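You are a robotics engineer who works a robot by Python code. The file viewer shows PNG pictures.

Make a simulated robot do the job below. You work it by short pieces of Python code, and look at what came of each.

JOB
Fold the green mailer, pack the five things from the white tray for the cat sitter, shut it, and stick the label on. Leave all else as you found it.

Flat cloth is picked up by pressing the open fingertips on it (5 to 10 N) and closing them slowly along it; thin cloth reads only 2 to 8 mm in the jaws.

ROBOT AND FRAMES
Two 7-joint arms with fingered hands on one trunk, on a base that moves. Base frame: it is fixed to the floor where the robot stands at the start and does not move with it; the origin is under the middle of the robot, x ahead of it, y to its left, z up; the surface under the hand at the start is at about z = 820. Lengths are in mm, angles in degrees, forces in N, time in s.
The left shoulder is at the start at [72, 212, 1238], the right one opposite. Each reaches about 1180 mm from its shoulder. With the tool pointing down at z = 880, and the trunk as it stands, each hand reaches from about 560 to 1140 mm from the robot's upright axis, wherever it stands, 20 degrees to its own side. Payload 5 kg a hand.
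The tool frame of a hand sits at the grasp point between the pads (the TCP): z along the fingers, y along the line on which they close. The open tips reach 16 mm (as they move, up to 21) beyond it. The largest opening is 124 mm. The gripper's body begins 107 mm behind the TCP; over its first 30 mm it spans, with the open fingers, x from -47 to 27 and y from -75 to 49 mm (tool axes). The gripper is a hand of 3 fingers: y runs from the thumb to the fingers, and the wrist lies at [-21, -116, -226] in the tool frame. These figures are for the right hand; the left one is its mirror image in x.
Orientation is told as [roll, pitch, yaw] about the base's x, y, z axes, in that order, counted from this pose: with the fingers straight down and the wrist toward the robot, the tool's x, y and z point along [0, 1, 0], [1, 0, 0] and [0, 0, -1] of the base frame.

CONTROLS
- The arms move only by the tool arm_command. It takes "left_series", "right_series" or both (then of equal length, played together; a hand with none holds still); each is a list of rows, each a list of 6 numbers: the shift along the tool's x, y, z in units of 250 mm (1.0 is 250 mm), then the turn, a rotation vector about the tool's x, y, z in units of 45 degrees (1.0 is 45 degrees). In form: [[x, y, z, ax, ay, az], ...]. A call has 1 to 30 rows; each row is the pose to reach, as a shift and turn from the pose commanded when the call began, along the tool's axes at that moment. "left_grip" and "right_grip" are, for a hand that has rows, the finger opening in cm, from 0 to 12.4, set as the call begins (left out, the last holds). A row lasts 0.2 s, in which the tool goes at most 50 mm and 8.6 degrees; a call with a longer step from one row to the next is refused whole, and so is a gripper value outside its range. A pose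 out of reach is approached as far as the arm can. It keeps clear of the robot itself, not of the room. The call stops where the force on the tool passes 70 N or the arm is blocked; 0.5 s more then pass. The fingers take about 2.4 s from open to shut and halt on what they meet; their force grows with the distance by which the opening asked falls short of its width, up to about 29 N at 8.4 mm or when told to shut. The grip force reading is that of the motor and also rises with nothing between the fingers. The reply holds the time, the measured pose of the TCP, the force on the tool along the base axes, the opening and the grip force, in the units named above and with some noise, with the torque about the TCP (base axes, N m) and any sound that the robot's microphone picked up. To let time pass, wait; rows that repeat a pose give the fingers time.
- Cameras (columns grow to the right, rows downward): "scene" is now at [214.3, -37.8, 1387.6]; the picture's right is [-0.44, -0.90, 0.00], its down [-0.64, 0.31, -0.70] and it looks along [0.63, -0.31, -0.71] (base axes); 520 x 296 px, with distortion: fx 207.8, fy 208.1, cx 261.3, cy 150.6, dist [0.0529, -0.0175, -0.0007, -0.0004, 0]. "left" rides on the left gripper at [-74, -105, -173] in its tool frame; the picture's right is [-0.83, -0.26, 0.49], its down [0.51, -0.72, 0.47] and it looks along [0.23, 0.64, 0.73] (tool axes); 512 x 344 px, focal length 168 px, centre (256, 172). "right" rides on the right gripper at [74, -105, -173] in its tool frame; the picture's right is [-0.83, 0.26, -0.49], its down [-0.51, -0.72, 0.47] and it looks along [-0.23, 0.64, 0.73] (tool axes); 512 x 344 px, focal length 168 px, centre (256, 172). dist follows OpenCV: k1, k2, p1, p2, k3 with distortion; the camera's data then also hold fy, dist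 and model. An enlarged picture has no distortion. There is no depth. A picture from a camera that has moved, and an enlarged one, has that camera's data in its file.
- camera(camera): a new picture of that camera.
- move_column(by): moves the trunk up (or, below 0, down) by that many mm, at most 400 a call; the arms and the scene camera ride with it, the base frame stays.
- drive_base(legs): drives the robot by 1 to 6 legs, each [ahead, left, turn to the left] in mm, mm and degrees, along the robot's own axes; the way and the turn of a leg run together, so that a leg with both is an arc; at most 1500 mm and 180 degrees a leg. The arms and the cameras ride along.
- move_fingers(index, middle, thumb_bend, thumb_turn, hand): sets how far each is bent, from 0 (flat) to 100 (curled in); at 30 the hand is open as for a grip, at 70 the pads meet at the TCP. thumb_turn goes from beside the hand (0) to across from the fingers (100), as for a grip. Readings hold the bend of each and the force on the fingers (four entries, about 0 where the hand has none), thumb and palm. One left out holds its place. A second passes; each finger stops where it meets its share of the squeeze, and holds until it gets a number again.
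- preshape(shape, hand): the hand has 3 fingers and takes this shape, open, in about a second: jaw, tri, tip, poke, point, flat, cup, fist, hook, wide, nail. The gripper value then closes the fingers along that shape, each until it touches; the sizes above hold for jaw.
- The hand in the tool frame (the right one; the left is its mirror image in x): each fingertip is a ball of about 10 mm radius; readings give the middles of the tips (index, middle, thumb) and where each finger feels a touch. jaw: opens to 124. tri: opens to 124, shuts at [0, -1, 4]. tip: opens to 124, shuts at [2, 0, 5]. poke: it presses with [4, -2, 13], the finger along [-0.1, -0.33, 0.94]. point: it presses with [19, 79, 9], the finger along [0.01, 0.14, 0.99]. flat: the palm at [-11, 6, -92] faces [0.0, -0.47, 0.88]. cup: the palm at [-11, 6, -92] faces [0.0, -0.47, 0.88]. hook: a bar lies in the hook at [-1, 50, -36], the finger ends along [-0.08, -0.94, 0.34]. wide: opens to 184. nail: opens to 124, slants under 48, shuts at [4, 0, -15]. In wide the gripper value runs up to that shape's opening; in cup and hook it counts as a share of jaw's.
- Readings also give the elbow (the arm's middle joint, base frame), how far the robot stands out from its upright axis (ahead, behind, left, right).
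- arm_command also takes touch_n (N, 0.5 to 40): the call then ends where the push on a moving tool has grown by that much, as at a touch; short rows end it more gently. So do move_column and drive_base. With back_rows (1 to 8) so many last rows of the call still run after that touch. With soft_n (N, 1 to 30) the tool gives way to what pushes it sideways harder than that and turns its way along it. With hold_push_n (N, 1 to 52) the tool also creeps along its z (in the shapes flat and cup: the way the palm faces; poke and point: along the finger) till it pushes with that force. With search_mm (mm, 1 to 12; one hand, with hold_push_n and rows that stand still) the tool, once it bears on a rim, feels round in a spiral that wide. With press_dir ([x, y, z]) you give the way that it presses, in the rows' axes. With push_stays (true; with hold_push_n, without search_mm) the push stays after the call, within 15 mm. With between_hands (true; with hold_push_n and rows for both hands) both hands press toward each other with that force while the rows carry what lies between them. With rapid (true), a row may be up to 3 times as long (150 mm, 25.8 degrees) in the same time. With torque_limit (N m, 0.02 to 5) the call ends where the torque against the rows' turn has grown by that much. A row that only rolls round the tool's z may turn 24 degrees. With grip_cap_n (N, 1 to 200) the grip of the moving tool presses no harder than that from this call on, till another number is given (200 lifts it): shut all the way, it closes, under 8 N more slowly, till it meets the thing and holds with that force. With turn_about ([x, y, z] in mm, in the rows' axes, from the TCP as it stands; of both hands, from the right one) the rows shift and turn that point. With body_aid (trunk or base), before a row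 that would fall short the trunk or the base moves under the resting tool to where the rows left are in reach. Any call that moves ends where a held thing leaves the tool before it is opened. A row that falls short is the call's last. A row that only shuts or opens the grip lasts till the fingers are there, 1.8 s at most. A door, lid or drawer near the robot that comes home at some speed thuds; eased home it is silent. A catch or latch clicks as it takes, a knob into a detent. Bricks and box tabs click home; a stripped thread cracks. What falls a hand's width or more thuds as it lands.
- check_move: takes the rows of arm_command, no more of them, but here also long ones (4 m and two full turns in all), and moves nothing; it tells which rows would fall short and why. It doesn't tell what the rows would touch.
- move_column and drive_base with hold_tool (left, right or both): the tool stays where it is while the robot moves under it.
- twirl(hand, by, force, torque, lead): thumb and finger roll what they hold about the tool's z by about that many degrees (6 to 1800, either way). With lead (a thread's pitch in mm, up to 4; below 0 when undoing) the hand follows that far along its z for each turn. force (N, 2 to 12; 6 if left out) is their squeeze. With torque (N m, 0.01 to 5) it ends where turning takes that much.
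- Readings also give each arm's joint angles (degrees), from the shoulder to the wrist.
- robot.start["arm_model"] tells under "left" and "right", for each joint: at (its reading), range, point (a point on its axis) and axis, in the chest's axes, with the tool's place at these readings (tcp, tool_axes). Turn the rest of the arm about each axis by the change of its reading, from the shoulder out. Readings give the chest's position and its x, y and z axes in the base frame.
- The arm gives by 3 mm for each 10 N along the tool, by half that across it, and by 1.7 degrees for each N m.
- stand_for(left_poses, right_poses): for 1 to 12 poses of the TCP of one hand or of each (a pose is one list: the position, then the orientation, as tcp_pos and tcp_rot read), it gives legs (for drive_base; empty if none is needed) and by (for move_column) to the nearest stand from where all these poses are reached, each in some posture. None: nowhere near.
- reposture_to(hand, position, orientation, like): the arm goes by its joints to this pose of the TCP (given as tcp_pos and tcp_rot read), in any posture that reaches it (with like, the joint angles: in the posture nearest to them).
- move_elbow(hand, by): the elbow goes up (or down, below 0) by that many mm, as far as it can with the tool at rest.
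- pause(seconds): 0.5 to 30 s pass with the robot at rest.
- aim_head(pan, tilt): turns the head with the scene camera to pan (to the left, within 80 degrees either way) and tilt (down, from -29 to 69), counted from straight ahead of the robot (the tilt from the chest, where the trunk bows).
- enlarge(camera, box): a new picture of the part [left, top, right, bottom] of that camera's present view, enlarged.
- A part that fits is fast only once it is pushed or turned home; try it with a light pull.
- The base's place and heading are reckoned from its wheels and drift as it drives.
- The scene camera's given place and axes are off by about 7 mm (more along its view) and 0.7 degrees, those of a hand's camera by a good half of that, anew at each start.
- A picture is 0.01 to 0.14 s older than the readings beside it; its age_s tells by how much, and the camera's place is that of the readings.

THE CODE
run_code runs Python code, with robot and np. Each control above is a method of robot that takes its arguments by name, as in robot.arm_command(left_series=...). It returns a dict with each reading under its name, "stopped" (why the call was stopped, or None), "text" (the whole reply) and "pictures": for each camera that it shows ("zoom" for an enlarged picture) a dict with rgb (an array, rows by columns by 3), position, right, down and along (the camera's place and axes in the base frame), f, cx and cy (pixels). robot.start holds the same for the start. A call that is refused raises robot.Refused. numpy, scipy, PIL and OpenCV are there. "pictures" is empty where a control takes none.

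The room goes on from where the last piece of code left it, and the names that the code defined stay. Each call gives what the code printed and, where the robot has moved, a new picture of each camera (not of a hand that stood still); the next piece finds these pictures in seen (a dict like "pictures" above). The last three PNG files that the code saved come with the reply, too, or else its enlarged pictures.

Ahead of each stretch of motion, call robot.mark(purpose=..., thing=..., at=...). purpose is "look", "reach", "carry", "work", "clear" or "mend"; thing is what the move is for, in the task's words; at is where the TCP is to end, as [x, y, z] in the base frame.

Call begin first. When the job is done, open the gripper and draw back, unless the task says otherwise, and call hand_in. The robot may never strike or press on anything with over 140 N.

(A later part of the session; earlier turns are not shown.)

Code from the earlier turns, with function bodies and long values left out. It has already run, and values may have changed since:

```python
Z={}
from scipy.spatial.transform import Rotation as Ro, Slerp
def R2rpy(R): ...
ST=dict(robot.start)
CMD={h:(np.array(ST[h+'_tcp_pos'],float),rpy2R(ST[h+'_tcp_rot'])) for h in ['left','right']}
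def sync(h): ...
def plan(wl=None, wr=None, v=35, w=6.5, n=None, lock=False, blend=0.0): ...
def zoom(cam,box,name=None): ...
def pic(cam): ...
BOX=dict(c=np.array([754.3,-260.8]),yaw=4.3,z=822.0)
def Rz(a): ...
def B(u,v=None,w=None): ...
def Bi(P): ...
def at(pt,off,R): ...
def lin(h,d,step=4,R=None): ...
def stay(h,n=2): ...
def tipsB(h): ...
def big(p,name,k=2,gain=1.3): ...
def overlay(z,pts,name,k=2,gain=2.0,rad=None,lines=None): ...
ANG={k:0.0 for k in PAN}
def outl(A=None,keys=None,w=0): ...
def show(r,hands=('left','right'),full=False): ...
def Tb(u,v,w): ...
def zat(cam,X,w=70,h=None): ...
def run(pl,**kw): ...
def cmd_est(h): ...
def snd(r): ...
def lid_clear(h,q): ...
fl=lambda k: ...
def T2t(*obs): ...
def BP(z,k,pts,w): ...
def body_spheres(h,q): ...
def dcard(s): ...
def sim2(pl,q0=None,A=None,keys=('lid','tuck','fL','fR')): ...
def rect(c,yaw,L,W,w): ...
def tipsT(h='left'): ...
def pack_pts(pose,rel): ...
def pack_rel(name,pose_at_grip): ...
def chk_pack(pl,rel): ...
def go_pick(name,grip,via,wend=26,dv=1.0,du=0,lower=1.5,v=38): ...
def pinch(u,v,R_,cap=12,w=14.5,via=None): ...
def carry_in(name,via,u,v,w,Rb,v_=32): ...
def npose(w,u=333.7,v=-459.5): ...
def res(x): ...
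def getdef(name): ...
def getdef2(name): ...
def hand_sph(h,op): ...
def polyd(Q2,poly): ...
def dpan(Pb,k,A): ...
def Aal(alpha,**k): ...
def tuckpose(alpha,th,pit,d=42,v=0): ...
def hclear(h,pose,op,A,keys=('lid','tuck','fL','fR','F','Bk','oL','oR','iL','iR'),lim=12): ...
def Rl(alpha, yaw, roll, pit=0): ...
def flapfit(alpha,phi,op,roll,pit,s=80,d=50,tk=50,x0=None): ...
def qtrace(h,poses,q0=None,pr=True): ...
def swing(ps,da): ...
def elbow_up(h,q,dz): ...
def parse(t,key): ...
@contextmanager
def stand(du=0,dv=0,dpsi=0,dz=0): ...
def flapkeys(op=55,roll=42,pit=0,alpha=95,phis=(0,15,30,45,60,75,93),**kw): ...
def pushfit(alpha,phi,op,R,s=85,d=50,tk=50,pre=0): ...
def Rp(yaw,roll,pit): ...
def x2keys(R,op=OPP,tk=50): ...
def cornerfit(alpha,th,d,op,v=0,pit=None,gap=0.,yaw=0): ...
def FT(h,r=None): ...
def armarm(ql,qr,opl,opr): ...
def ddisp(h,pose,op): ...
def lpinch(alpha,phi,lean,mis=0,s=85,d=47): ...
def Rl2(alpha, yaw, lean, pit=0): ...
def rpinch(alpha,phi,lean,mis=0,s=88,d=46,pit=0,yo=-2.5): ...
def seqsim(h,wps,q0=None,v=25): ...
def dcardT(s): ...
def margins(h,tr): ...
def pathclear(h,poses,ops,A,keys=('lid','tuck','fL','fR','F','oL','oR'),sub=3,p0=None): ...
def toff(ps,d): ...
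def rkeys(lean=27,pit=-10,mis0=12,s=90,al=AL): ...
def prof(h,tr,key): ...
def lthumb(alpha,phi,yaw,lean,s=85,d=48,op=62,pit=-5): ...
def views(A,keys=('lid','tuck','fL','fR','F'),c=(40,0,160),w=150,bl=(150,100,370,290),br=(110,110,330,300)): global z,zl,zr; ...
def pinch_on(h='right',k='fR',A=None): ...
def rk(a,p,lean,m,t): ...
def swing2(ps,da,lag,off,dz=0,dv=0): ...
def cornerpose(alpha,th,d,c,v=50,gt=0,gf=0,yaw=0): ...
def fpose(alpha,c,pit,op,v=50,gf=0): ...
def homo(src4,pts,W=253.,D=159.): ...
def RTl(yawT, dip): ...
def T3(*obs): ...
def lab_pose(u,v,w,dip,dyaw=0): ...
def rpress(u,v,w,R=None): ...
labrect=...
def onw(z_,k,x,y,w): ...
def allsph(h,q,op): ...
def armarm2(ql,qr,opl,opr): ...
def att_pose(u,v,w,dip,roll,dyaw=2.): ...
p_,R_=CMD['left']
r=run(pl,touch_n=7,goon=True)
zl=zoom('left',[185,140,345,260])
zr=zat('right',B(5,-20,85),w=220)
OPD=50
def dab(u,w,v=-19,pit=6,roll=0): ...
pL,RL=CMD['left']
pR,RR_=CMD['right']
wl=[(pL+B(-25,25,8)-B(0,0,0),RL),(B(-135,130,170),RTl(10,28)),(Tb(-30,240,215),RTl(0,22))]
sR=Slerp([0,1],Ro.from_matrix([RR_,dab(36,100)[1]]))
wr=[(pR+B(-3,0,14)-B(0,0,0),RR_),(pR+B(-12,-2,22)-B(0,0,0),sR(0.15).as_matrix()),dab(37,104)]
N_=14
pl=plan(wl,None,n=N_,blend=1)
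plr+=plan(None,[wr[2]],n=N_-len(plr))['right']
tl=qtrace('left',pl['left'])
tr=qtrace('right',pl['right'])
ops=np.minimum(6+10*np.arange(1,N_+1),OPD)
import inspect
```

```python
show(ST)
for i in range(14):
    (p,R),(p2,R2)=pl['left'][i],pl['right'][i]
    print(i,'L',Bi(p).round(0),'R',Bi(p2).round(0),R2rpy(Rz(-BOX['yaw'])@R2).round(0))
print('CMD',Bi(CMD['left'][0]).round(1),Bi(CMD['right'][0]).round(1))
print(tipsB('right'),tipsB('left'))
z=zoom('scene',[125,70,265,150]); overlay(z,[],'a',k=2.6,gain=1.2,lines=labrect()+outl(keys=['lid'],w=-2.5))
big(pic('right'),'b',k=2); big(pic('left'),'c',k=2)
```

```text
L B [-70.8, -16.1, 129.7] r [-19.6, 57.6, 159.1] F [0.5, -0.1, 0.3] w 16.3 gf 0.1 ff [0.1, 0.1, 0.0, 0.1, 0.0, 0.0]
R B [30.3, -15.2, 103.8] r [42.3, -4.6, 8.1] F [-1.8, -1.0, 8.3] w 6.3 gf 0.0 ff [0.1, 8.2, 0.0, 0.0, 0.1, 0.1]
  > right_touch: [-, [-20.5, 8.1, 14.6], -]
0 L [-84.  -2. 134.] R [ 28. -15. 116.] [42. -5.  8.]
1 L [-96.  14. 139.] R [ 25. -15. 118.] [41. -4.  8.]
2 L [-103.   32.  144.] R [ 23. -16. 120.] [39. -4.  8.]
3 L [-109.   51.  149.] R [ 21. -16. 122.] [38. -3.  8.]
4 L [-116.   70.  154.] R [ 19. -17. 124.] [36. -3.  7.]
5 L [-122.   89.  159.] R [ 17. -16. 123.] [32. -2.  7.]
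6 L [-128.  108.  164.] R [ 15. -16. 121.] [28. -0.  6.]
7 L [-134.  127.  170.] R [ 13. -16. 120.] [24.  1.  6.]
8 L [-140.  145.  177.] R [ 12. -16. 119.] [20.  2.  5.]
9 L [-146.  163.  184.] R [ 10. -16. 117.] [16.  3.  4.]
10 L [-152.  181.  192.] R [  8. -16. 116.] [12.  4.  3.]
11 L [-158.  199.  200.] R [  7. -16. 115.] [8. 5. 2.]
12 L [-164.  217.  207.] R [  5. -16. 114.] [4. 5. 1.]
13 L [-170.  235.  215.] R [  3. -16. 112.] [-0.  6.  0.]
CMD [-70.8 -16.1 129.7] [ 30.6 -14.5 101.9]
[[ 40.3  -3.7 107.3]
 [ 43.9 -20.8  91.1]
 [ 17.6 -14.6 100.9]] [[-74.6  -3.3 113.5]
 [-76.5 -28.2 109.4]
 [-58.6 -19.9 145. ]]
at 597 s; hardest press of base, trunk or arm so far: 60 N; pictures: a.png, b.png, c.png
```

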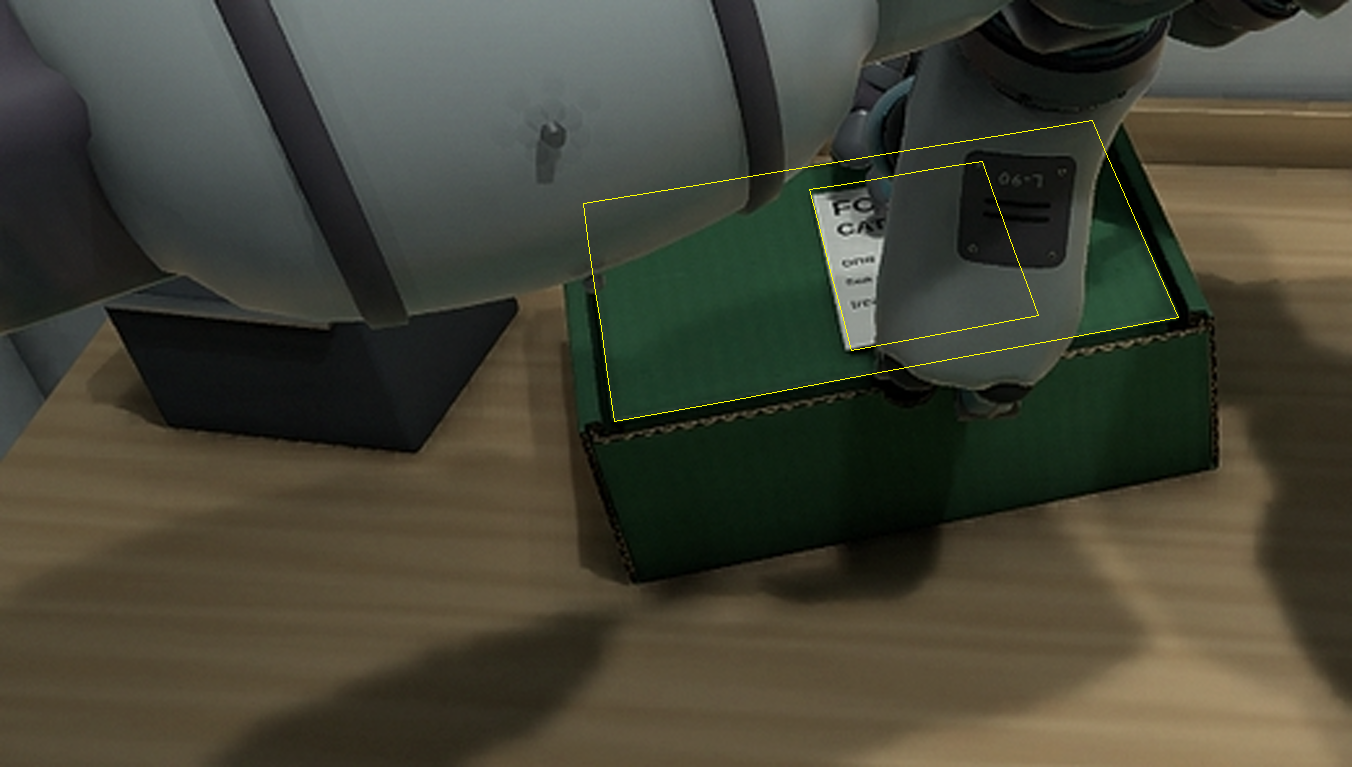

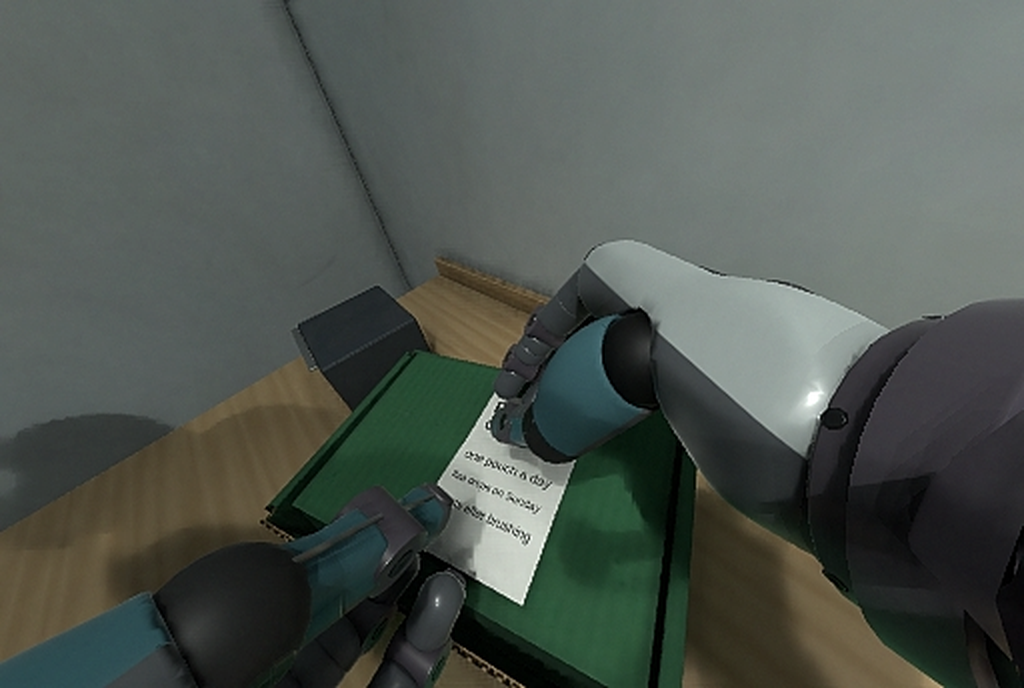

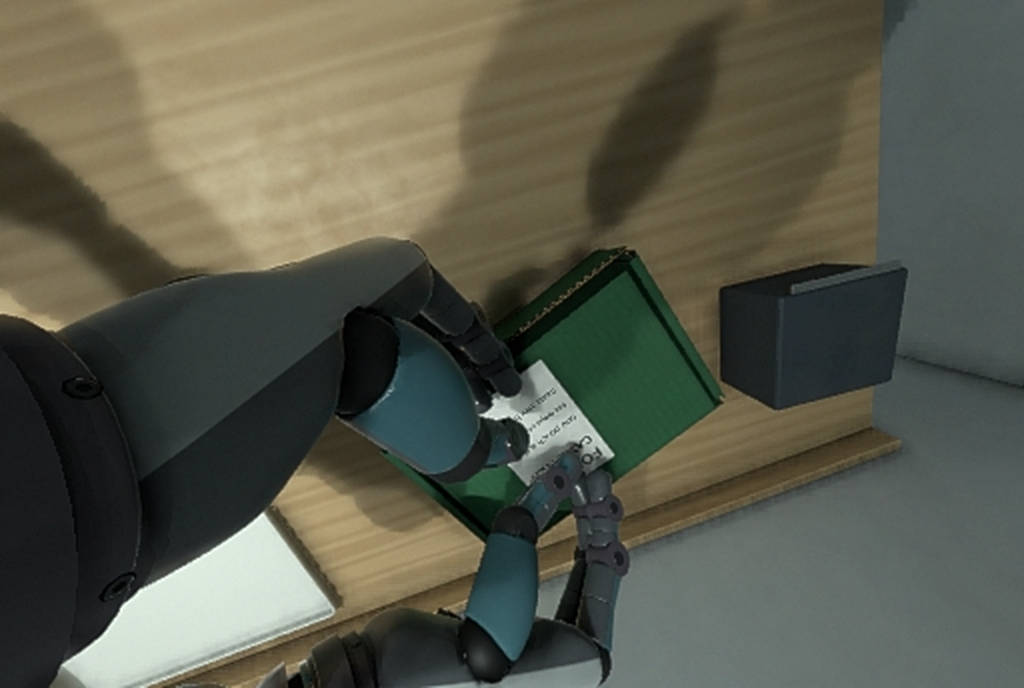

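```python
robot.mark(purpose='reach',thing='label',at=[float(x) for x in pl['right'][-1][0]])
r=run(pl,right_grip=5.0,left_grip=10.0,goon=True)
show(ST); print(tipsB('right'))
z=zoom('scene',[125,70,265,150]); overlay(z,[],'a',k=2.6,gain=1.2,lines=labrect()+outl(keys=['lid'],w=-2.5))
p=pic('right'); overlay(p,[],'b',k=2.5,gain=1.3,lines=labrect()); big(pic('left'),'c',k=2)
```

```text
L B [-169.5, 236.1, 213.2] r [0.1, 68.2, 160.6] F [0.9, -0.2, 0.2] w 101.2 gf 0.0 ff [0.0, 0.0, 0.1, 0.0, 0.0, 0.1]
R B [2.4, -15.7, 108.3] r [0.3, 5.9, -0.1] F [-0.4, -0.3, -0.8] w 48.9 gf 0.0 ff [0.0, 0.0, 0.1, 0.1, 0.0, 0.0]
L B [-169.5, 236.1, 213.2] r [0.1, 68.2, 160.6] F [0.9, -0.2, 0.2] w 101.2 gf 0.0 ff [0.0, 0.0, 0.1, 0.0, 0.0, 0.1]
R B [2.4, -15.7, 108.3] r [0.3, 5.9, -0.1] F [-0.4, -0.3, -0.8] w 48.9 gf 0.0 ff [0.0, 0.0, 0.1, 0.1, 0.0, 0.0]
[[ 36.7  -6.8  99.8]
 [ 36.7 -31.5  99.4]
 [-34.2 -15.4 109.2]]
at 601 s; hardest press of base, trunk or arm so far: 60 N; pictures: scene, right, left, a.png, b.png, c.png
```

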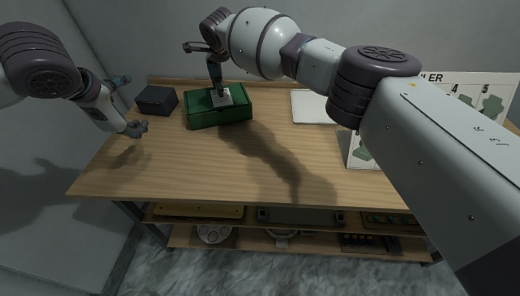

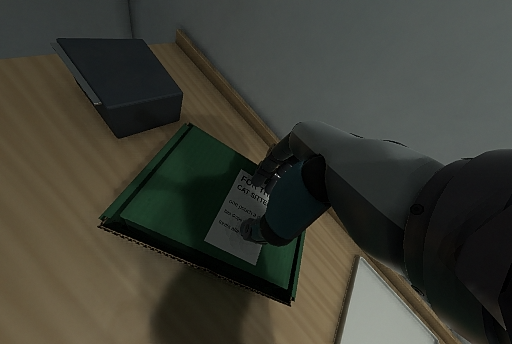

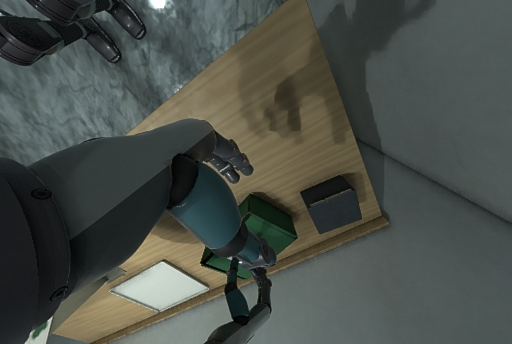

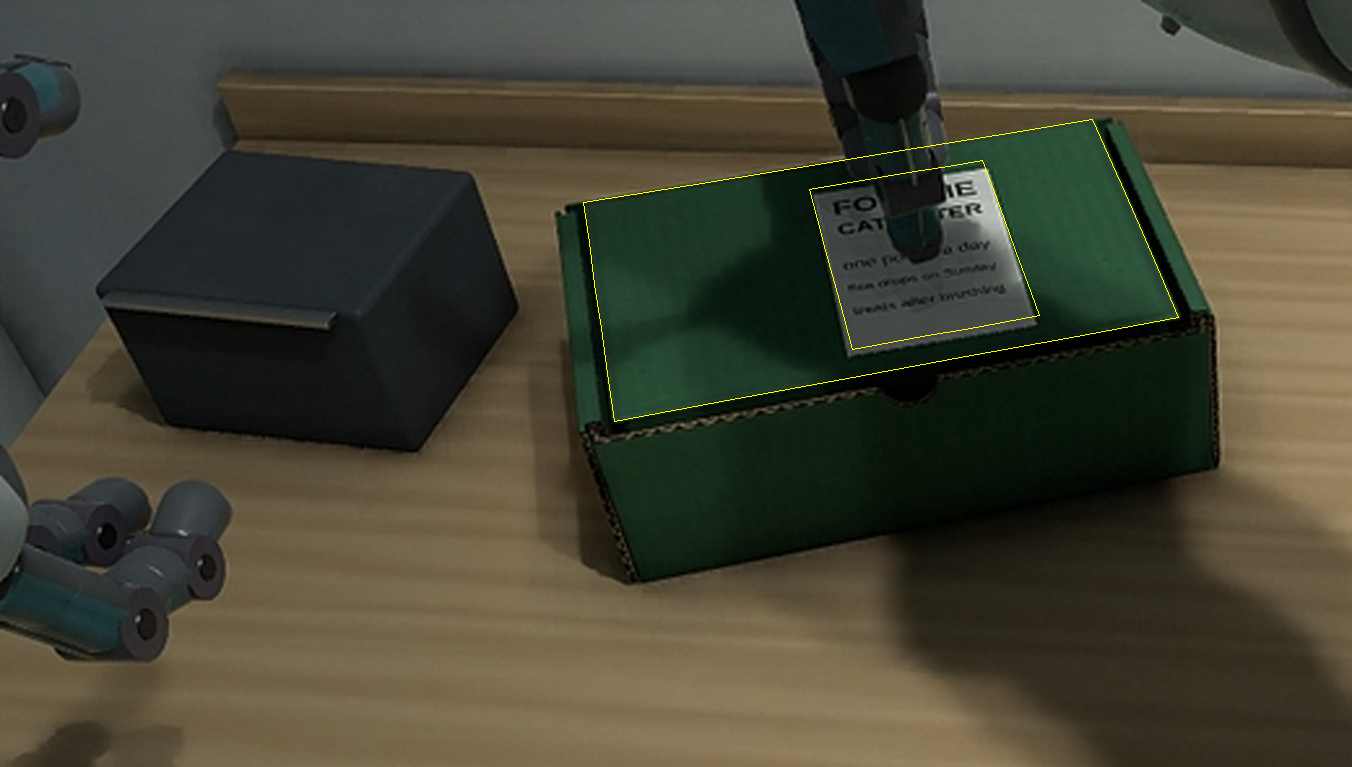

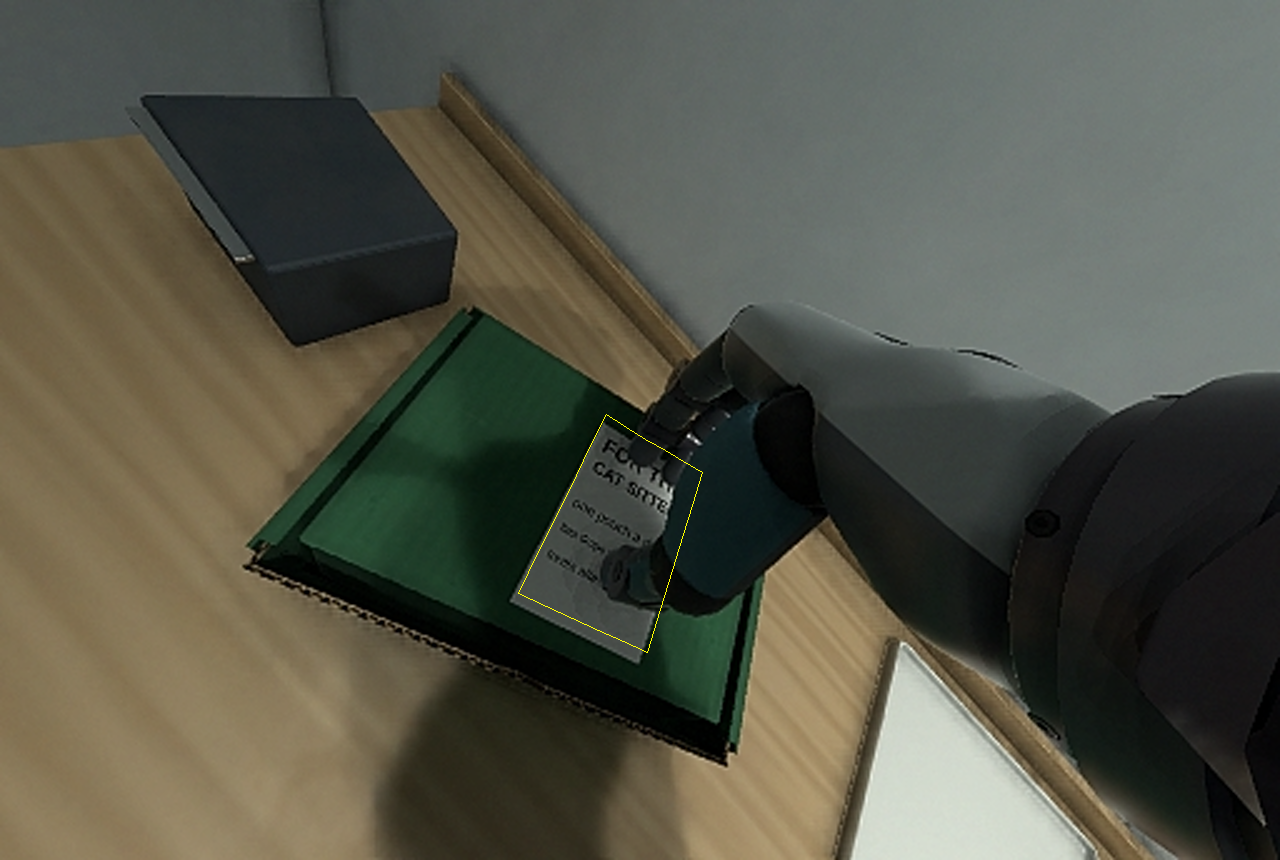

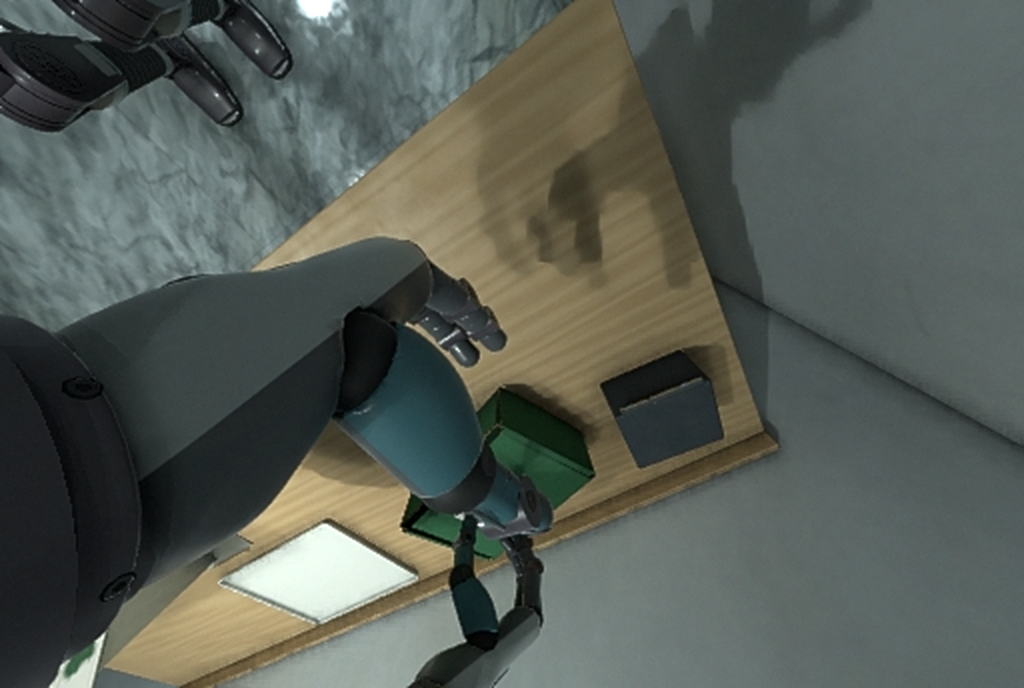

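```python
tg=dab(35,81.5)
robot.mark(purpose='work',thing='label',at=[float(x) for x in tg[0]])
pl=plan(None,[dab(35.5,92),tg],v=4.5); pl['right']+= [pl['right'][-1]]*2
r=run(pl,quiet=True); show(ST,('right',)); print(tipsB('right'),FT('right'))
z=zoom('scene',[125,70,265,150]); overlay(z,[],'a',k=2.6,gain=1.2,lines=labrect()+outl(keys=['lid'],w=-2.5))
```

```text
!! off right 7.0 0.8
R B [3.0, -14.3, 96.4] r [0.0, 5.2, -0.0] F [1.3, 1.3, 13.1] w 50.2 gf 0.0 ff [12.7, 0.1, 0.0, 0.0, 0.0, 0.1]
  > right_touch: [[14.4, 36.2, 15.3], -, -]
[[ 37.4  -5.4  88.2]
 [ 37.4 -30.1  88. ]
 [-33.6 -14.1  96.8]] (array([ 1.7,  0.6, 13.1]), array([ 0.22, -0.49, -0.02]))
at 602 s; hardest press of base, trunk or arm so far: 60 N; pictures: scene, right, a.png
```

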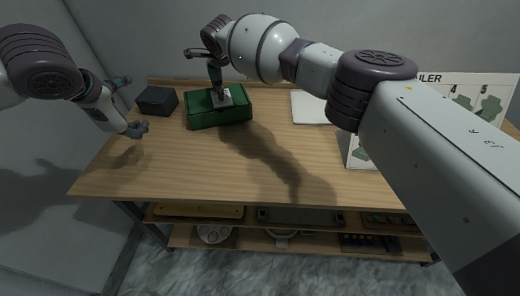

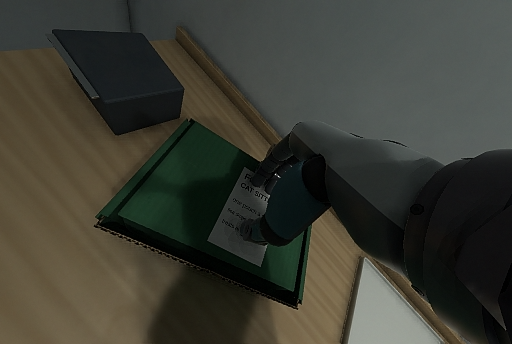

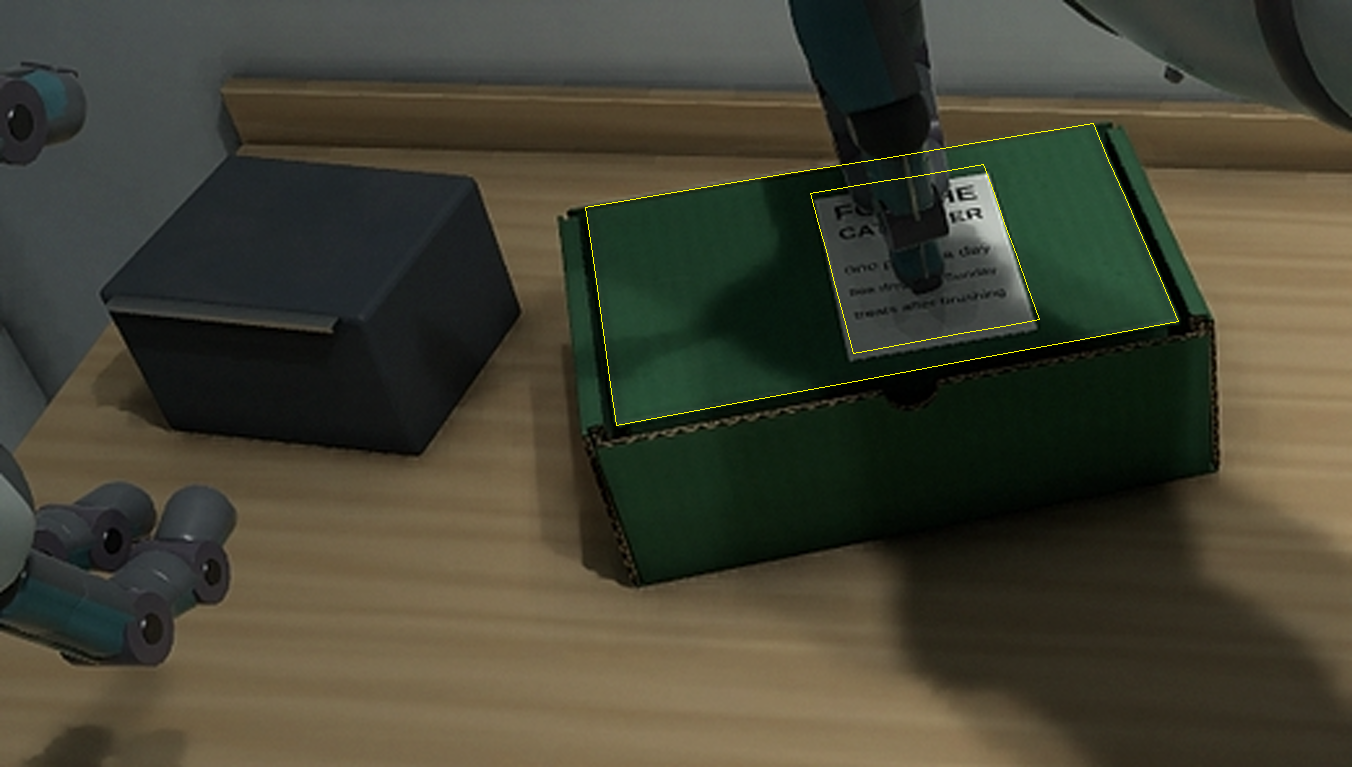

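```python
tg=dab(35,78.5,roll=3)
pl=plan(None,[tg],v=2,w=1.5); pl['right']+= [pl['right'][-1]]*1
r=run(pl,quiet=True); show(ST,('right',)); print(tipsB('right'),FT('right'))
z=zoom('right',[190,150,310,280]); big(z,'a',k=2,gain=2.0)
```

```text
!! off right 8.7 1.0
R B [1.9, -16.3, 95.6] r [2.8, 5.1, 0.6] F [2.5, 1.0, 25.7] w 51.4 gf 0.1 ff [13.5, 11.4, 0.1, 0.0, 0.0, 0.1]
  > right_touch: [[10.1, 36.4, 16.4], [-21.0, 31.2, 14.5], -]
[[ 36.   -7.4  89.1]
 [ 35.  -30.4  87.1]
 [-34.7 -16.4  96. ]] (array([ 2.7, -0.1, 25.7]), array([-0.06, -0.87,  0.05]))
at 604 s; hardest press of base, trunk or arm so far: 60 N; pictures: scene, a.png
```

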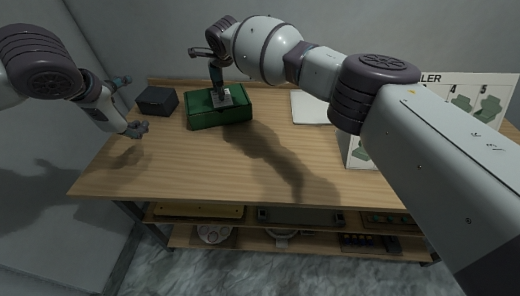

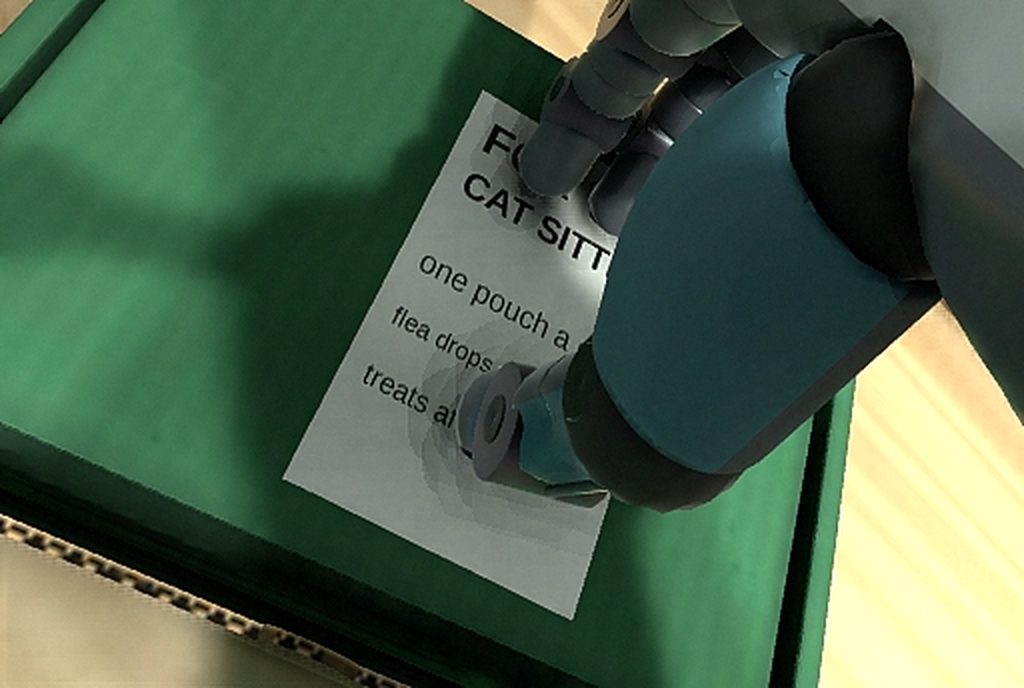

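```python
tg=dab(-4,78,roll=3)
robot.mark(purpose='work',thing='label',at=[float(x) for x in tg[0]])
rows=[dab(35,87,roll=3),dab(33,95,roll=3),dab(16,99,roll=3),dab(-1,96,roll=3),dab(-4,89,roll=3),dab(-4,83,roll=3),tg,tg,tg]
r=run({'right':rows},quiet=True); show(ST,('right',)); print(tipsB('right'),FT('right'))
z=zoom('right',[190,130,310,260]); big(z,'a',k=2,gain=2.0)
z=zoom('scene',[125,70,265,150]); overlay(z,[],'b',k=2.6,gain=1.2,lines=labrect()+outl(keys=['lid'],w=-2.5))
```

```text
!! off right 8.1 0.9
R B [-35.4, -15.8, 94.2] r [2.5, 5.3, 0.5] F [6.6, 0.0, 34.9] w 50.1 gf 0.1 ff [11.7, 22.9, 0.0, 0.0, 0.1, 0.0]
  > right_touch: [[12.3, 34.1, 16.4], [-20.4, 31.4, 14.5], -]
[[ -2.6  -7.5  86.3]
 [ -2.  -31.3  86.5]
 [-72.  -15.8  94.7]] (array([ 6. , -2.7, 34.9]), array([-0.38, -1.2 ,  0.04]))
at 606 s; hardest press of base, trunk or arm so far: 60 N; pictures: scene, right, a.png, b.png
```

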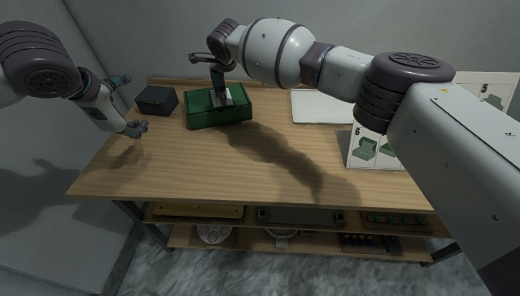

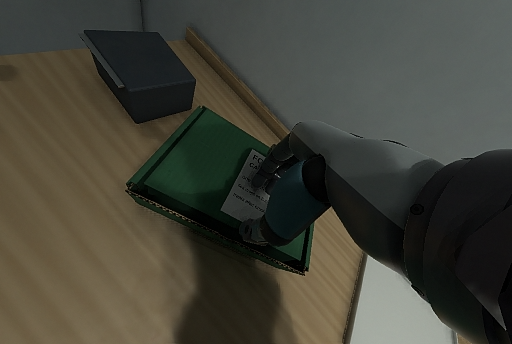

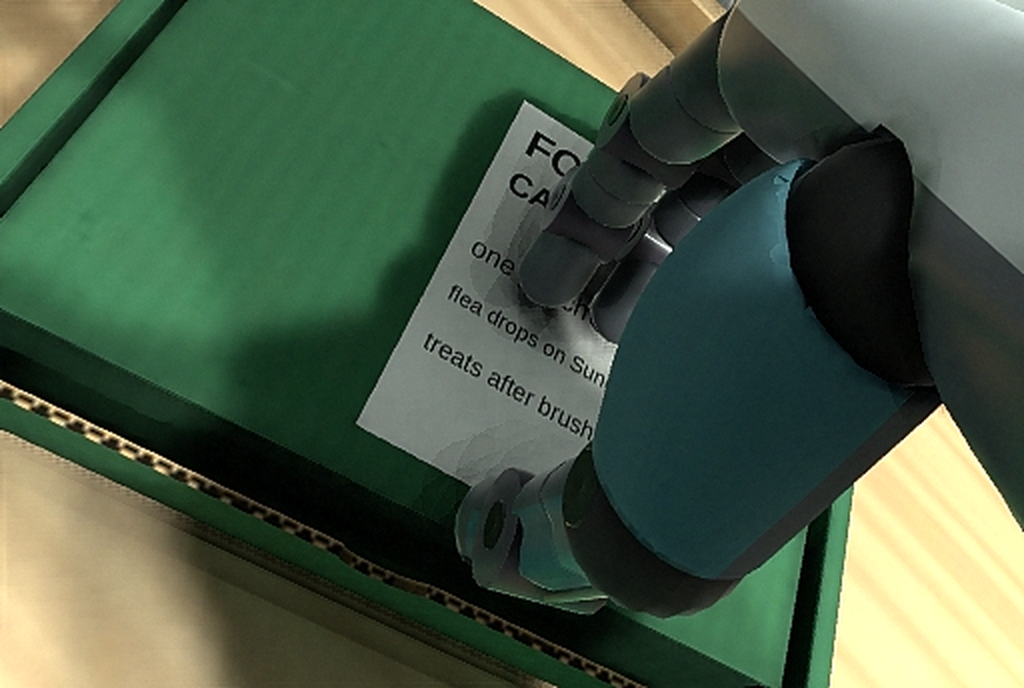

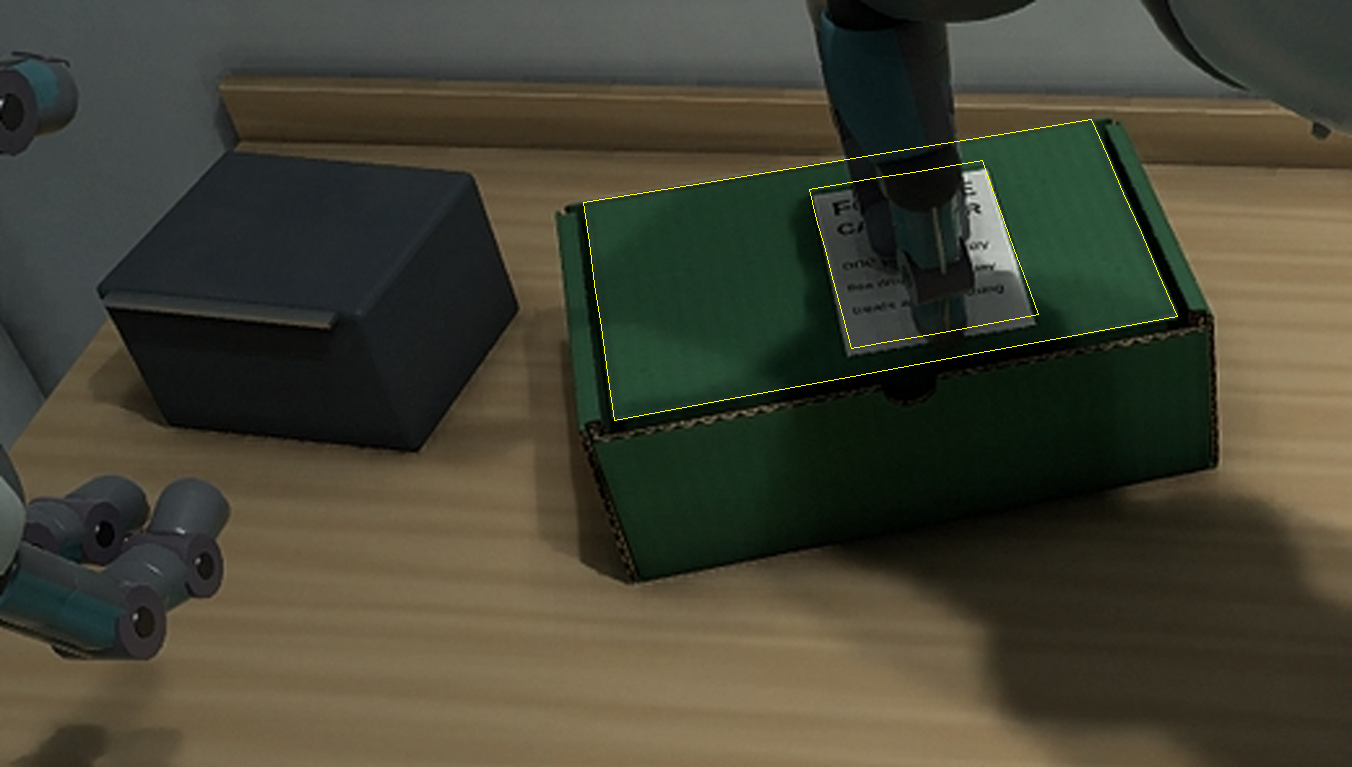

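```python
tg=dab(-45,80,roll=2.5)
robot.mark(purpose='work',thing='label',at=[float(x) for x in tg[0]])
rows=[dab(-4,86,roll=3),dab(-6,94,roll=3),dab(-24,98,roll=2.8),dab(-42,95,roll=2.5),dab(-45,89,roll=2.5),dab(-45,84,roll=2.5),tg,tg,tg]
r=run({'right':rows},quiet=True); show(ST,('right',)); print(tipsB('right'),FT('right'))
z=zoom('right',[190,110,310,240]); big(z,'a',k=2,gain=2.0)
z=zoom('scene',[125,70,265,150]); overlay(z,[],'b',k=2.6,gain=1.2,lines=labrect()+outl(keys=['lid'],w=-2.5))
```

```text
R B [-77.0, -15.7, 93.3] r [2.1, 4.9, 0.4] F [11.5, 4.8, 39.0] w 51.9 gf 0.1 ff [6.7, 32.3, 0.0, 0.0, 0.0, 0.0]
  > right_touch: [[13.8, 35.9, 16.0], [-20.2, 32.1, 14.7], -]
[[ -42.9   -7.2   85.4]
 [ -40.9  -29.9   85.3]
 [-113.6  -15.6   93.5]] (array([12.5, -0.4, 39. ]), array([-0.56, -1.52,  0.16]))
at 608 s; hardest press of base, trunk or arm so far: 60 N; pictures: scene, right, a.png, b.png
```

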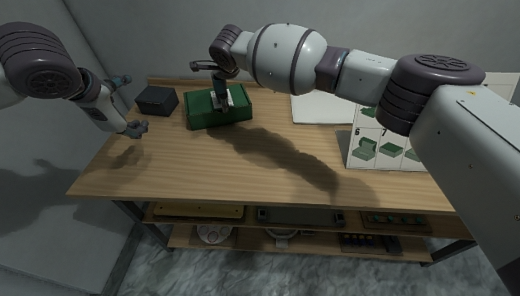

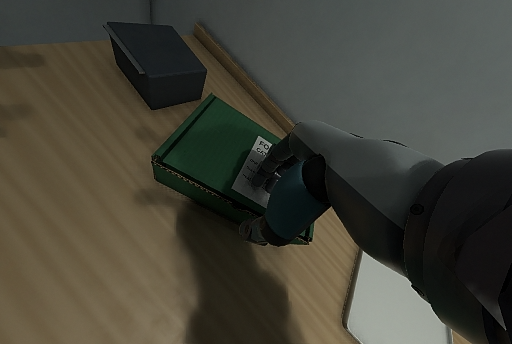

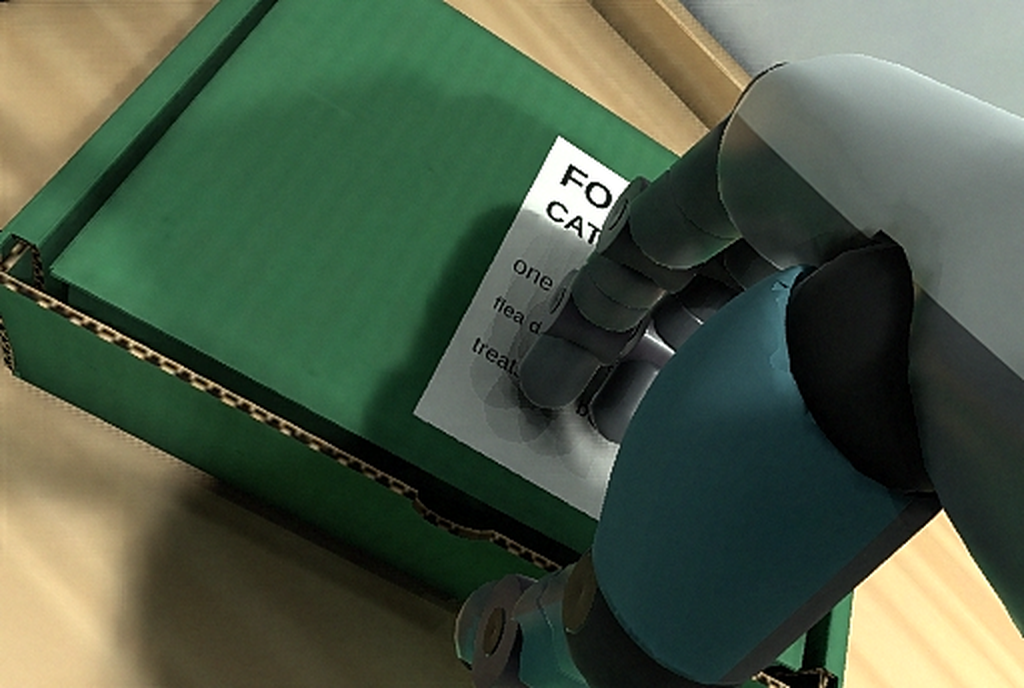

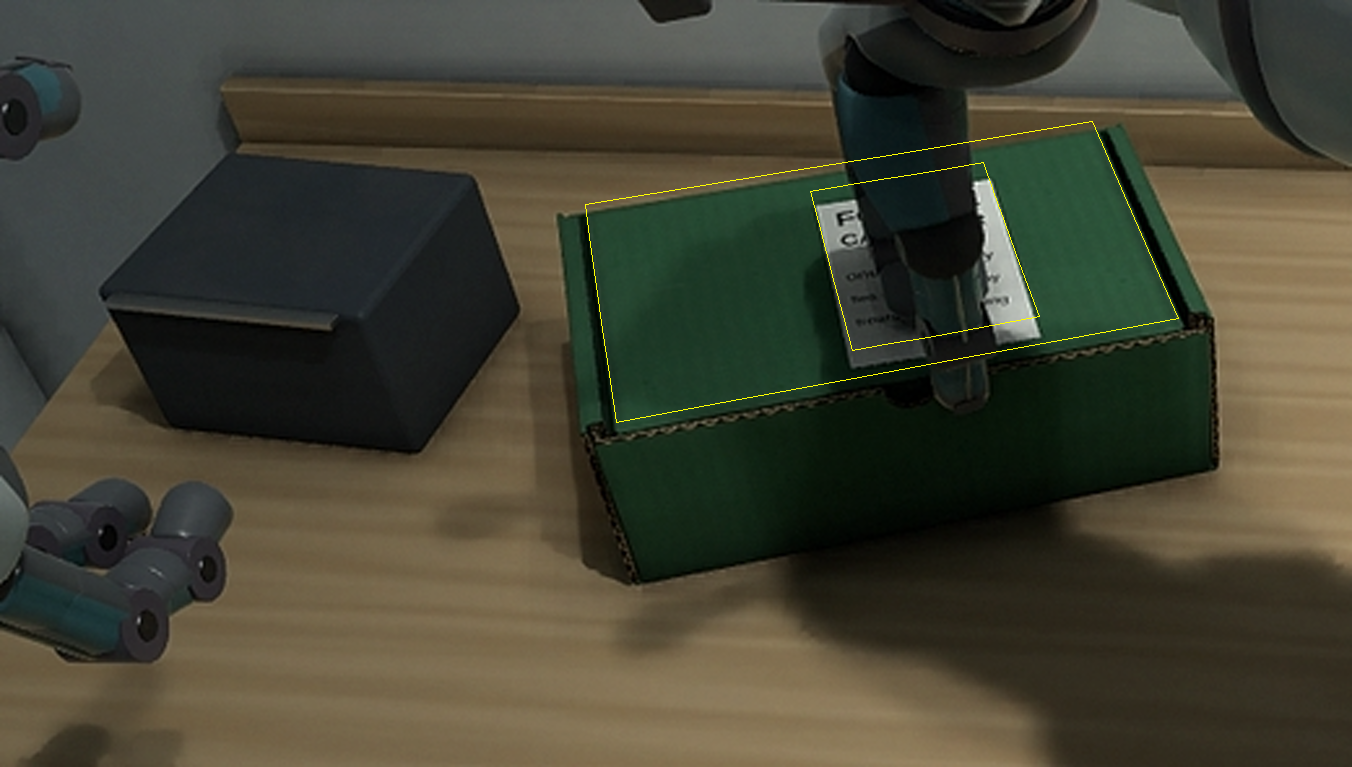

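```python
print(list(Z.keys())[-40:])
import os,glob
fs=sorted(glob.glob('*.png'),key=os.path.getmtime); print(fs[-40:])
z=zoom('scene',[340,100,440,175]); big(z,'a',k=2,gain=1.3)
print(ST['text'])
```

```text
['c1', 'c2', 'label', 'e1', 'e2', 'f1', 'f2', 'f3']
['card.png', 'blank.png', 'tray.png', 'label.png', 'o_scene.png', 'o_right.png', 'o_left.png', 'o_scene2.png', 'e1.png', 'e2.png', 'f1.png', 'f2.png', 'f3.png', 'c1.png', 'c2.png', 'a1.png', 'a2.png', 'a3.png', 'c.png', 'a.png', 'b.png']
time_s: 608.0
left_tcp_pos: [707.9, -18.7, 1036.9]
left_tcp_rot: [0.1, 68.2, -175.2]
left_wrist_force: [-0.9, -1.0, 0.4]
left_mean force: [-0.31, -0.21, -0.05]
left_ft_torque: [-0.02, 0.0, -0.02]
left_grip_width: 101.2
left_grip_force: 0.0
left_shape: jaw
left_bend: [38.0, 38.0, 38.0, 99.0]
left_finger forces: [0.0, 0.1, 0.0, 0.0, 0.0, 0.0]
left_fingertips: [[-9.1, 59.1, 5.1], [15.9, 59.7, 4.4], [0.0, -60.3, 4.4]]
left_joint angles: [98.2, 77.5, -71.5, 127.7, 62.4, -73.1, -126.4]
left_elbow: [212.7, 235.3, 1209.8]
right_tcp_pos: [898.3, -208.7, 915.3]
right_tcp_rot: [2.1, 4.9, 24.8]
right_wrist_force: [11.5, 4.8, 39.0]
right_mean force: [11.7, 4.55, 39.65]
right_ft_torque: [0.12, -1.62, 0.16]
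right_grip_width: 51.9
right_grip_force: 0.1
right_shape: jaw
right_bend: [54.0, 53.0, 53.0, 100.0]
right_finger forces: [6.7, 32.3, 0.0, 0.0, 0.0, 0.0]
right_fingertips: [[8.1, 34.7, 5.3], [-14.6, 36.5, 4.4], [0.2, -36.5, 2.9]]
right_touch: [[13.8, 35.9, 16.0], [-20.2, 32.1, 14.7], -]
right_joint angles: [108.6, 9.3, -88.7, 71.2, 60.8, -62.7, 47.5]
right_elbow: [612.8, -663.3, 1174.2]
right joints allow a turn about the tool's z of: [90.0, -80.0]
trunk travel left (down, up): [-436.0, 127.0]
robot x, y, heading: [55.1, -444.3, 3.8]
stands out: [948.0, 260.0, 755.0, 333.0]
chest position: [103.3, -444.4, 1251.0]
chest axes: [[0.8904, 0.0597, -0.4513], [-0.0667, 0.9978, 0.0005], [0.4503, 0.0297, 0.8924]]
head pan, tilt: [4.1, 48.0]
hardest press of base, trunk or arm so far: 60 N
stops so far: 1
at 608 s; hardest press of base, trunk or arm so far: 60 N; pictures: a.png
```

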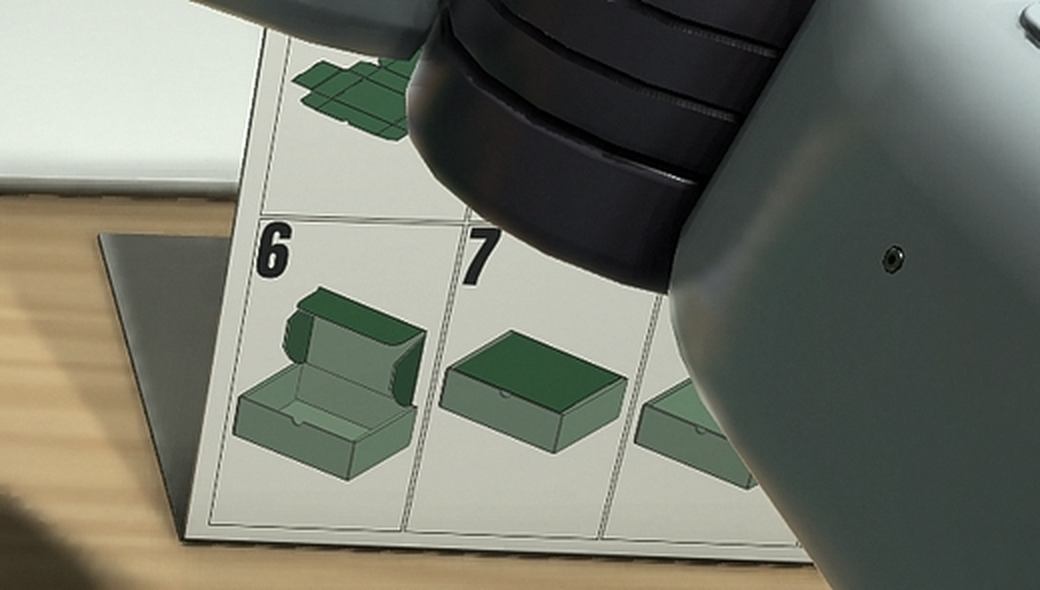

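View card.png

```text
The path card.png is not an absolute path, it should start with `/`. Maybe you meant /card.png?
```

```python
print(os.getcwd())
for k,n in (('c1','a1'),('c2','a2'),('label','a3')): big(Z[k],n,k=2,gain=1.4)
```

```text
/workdir/runs/start0
at 608 s; hardest press of base, trunk or arm so far: 60 N; pictures: a1.png, a2.png, a3.png
```

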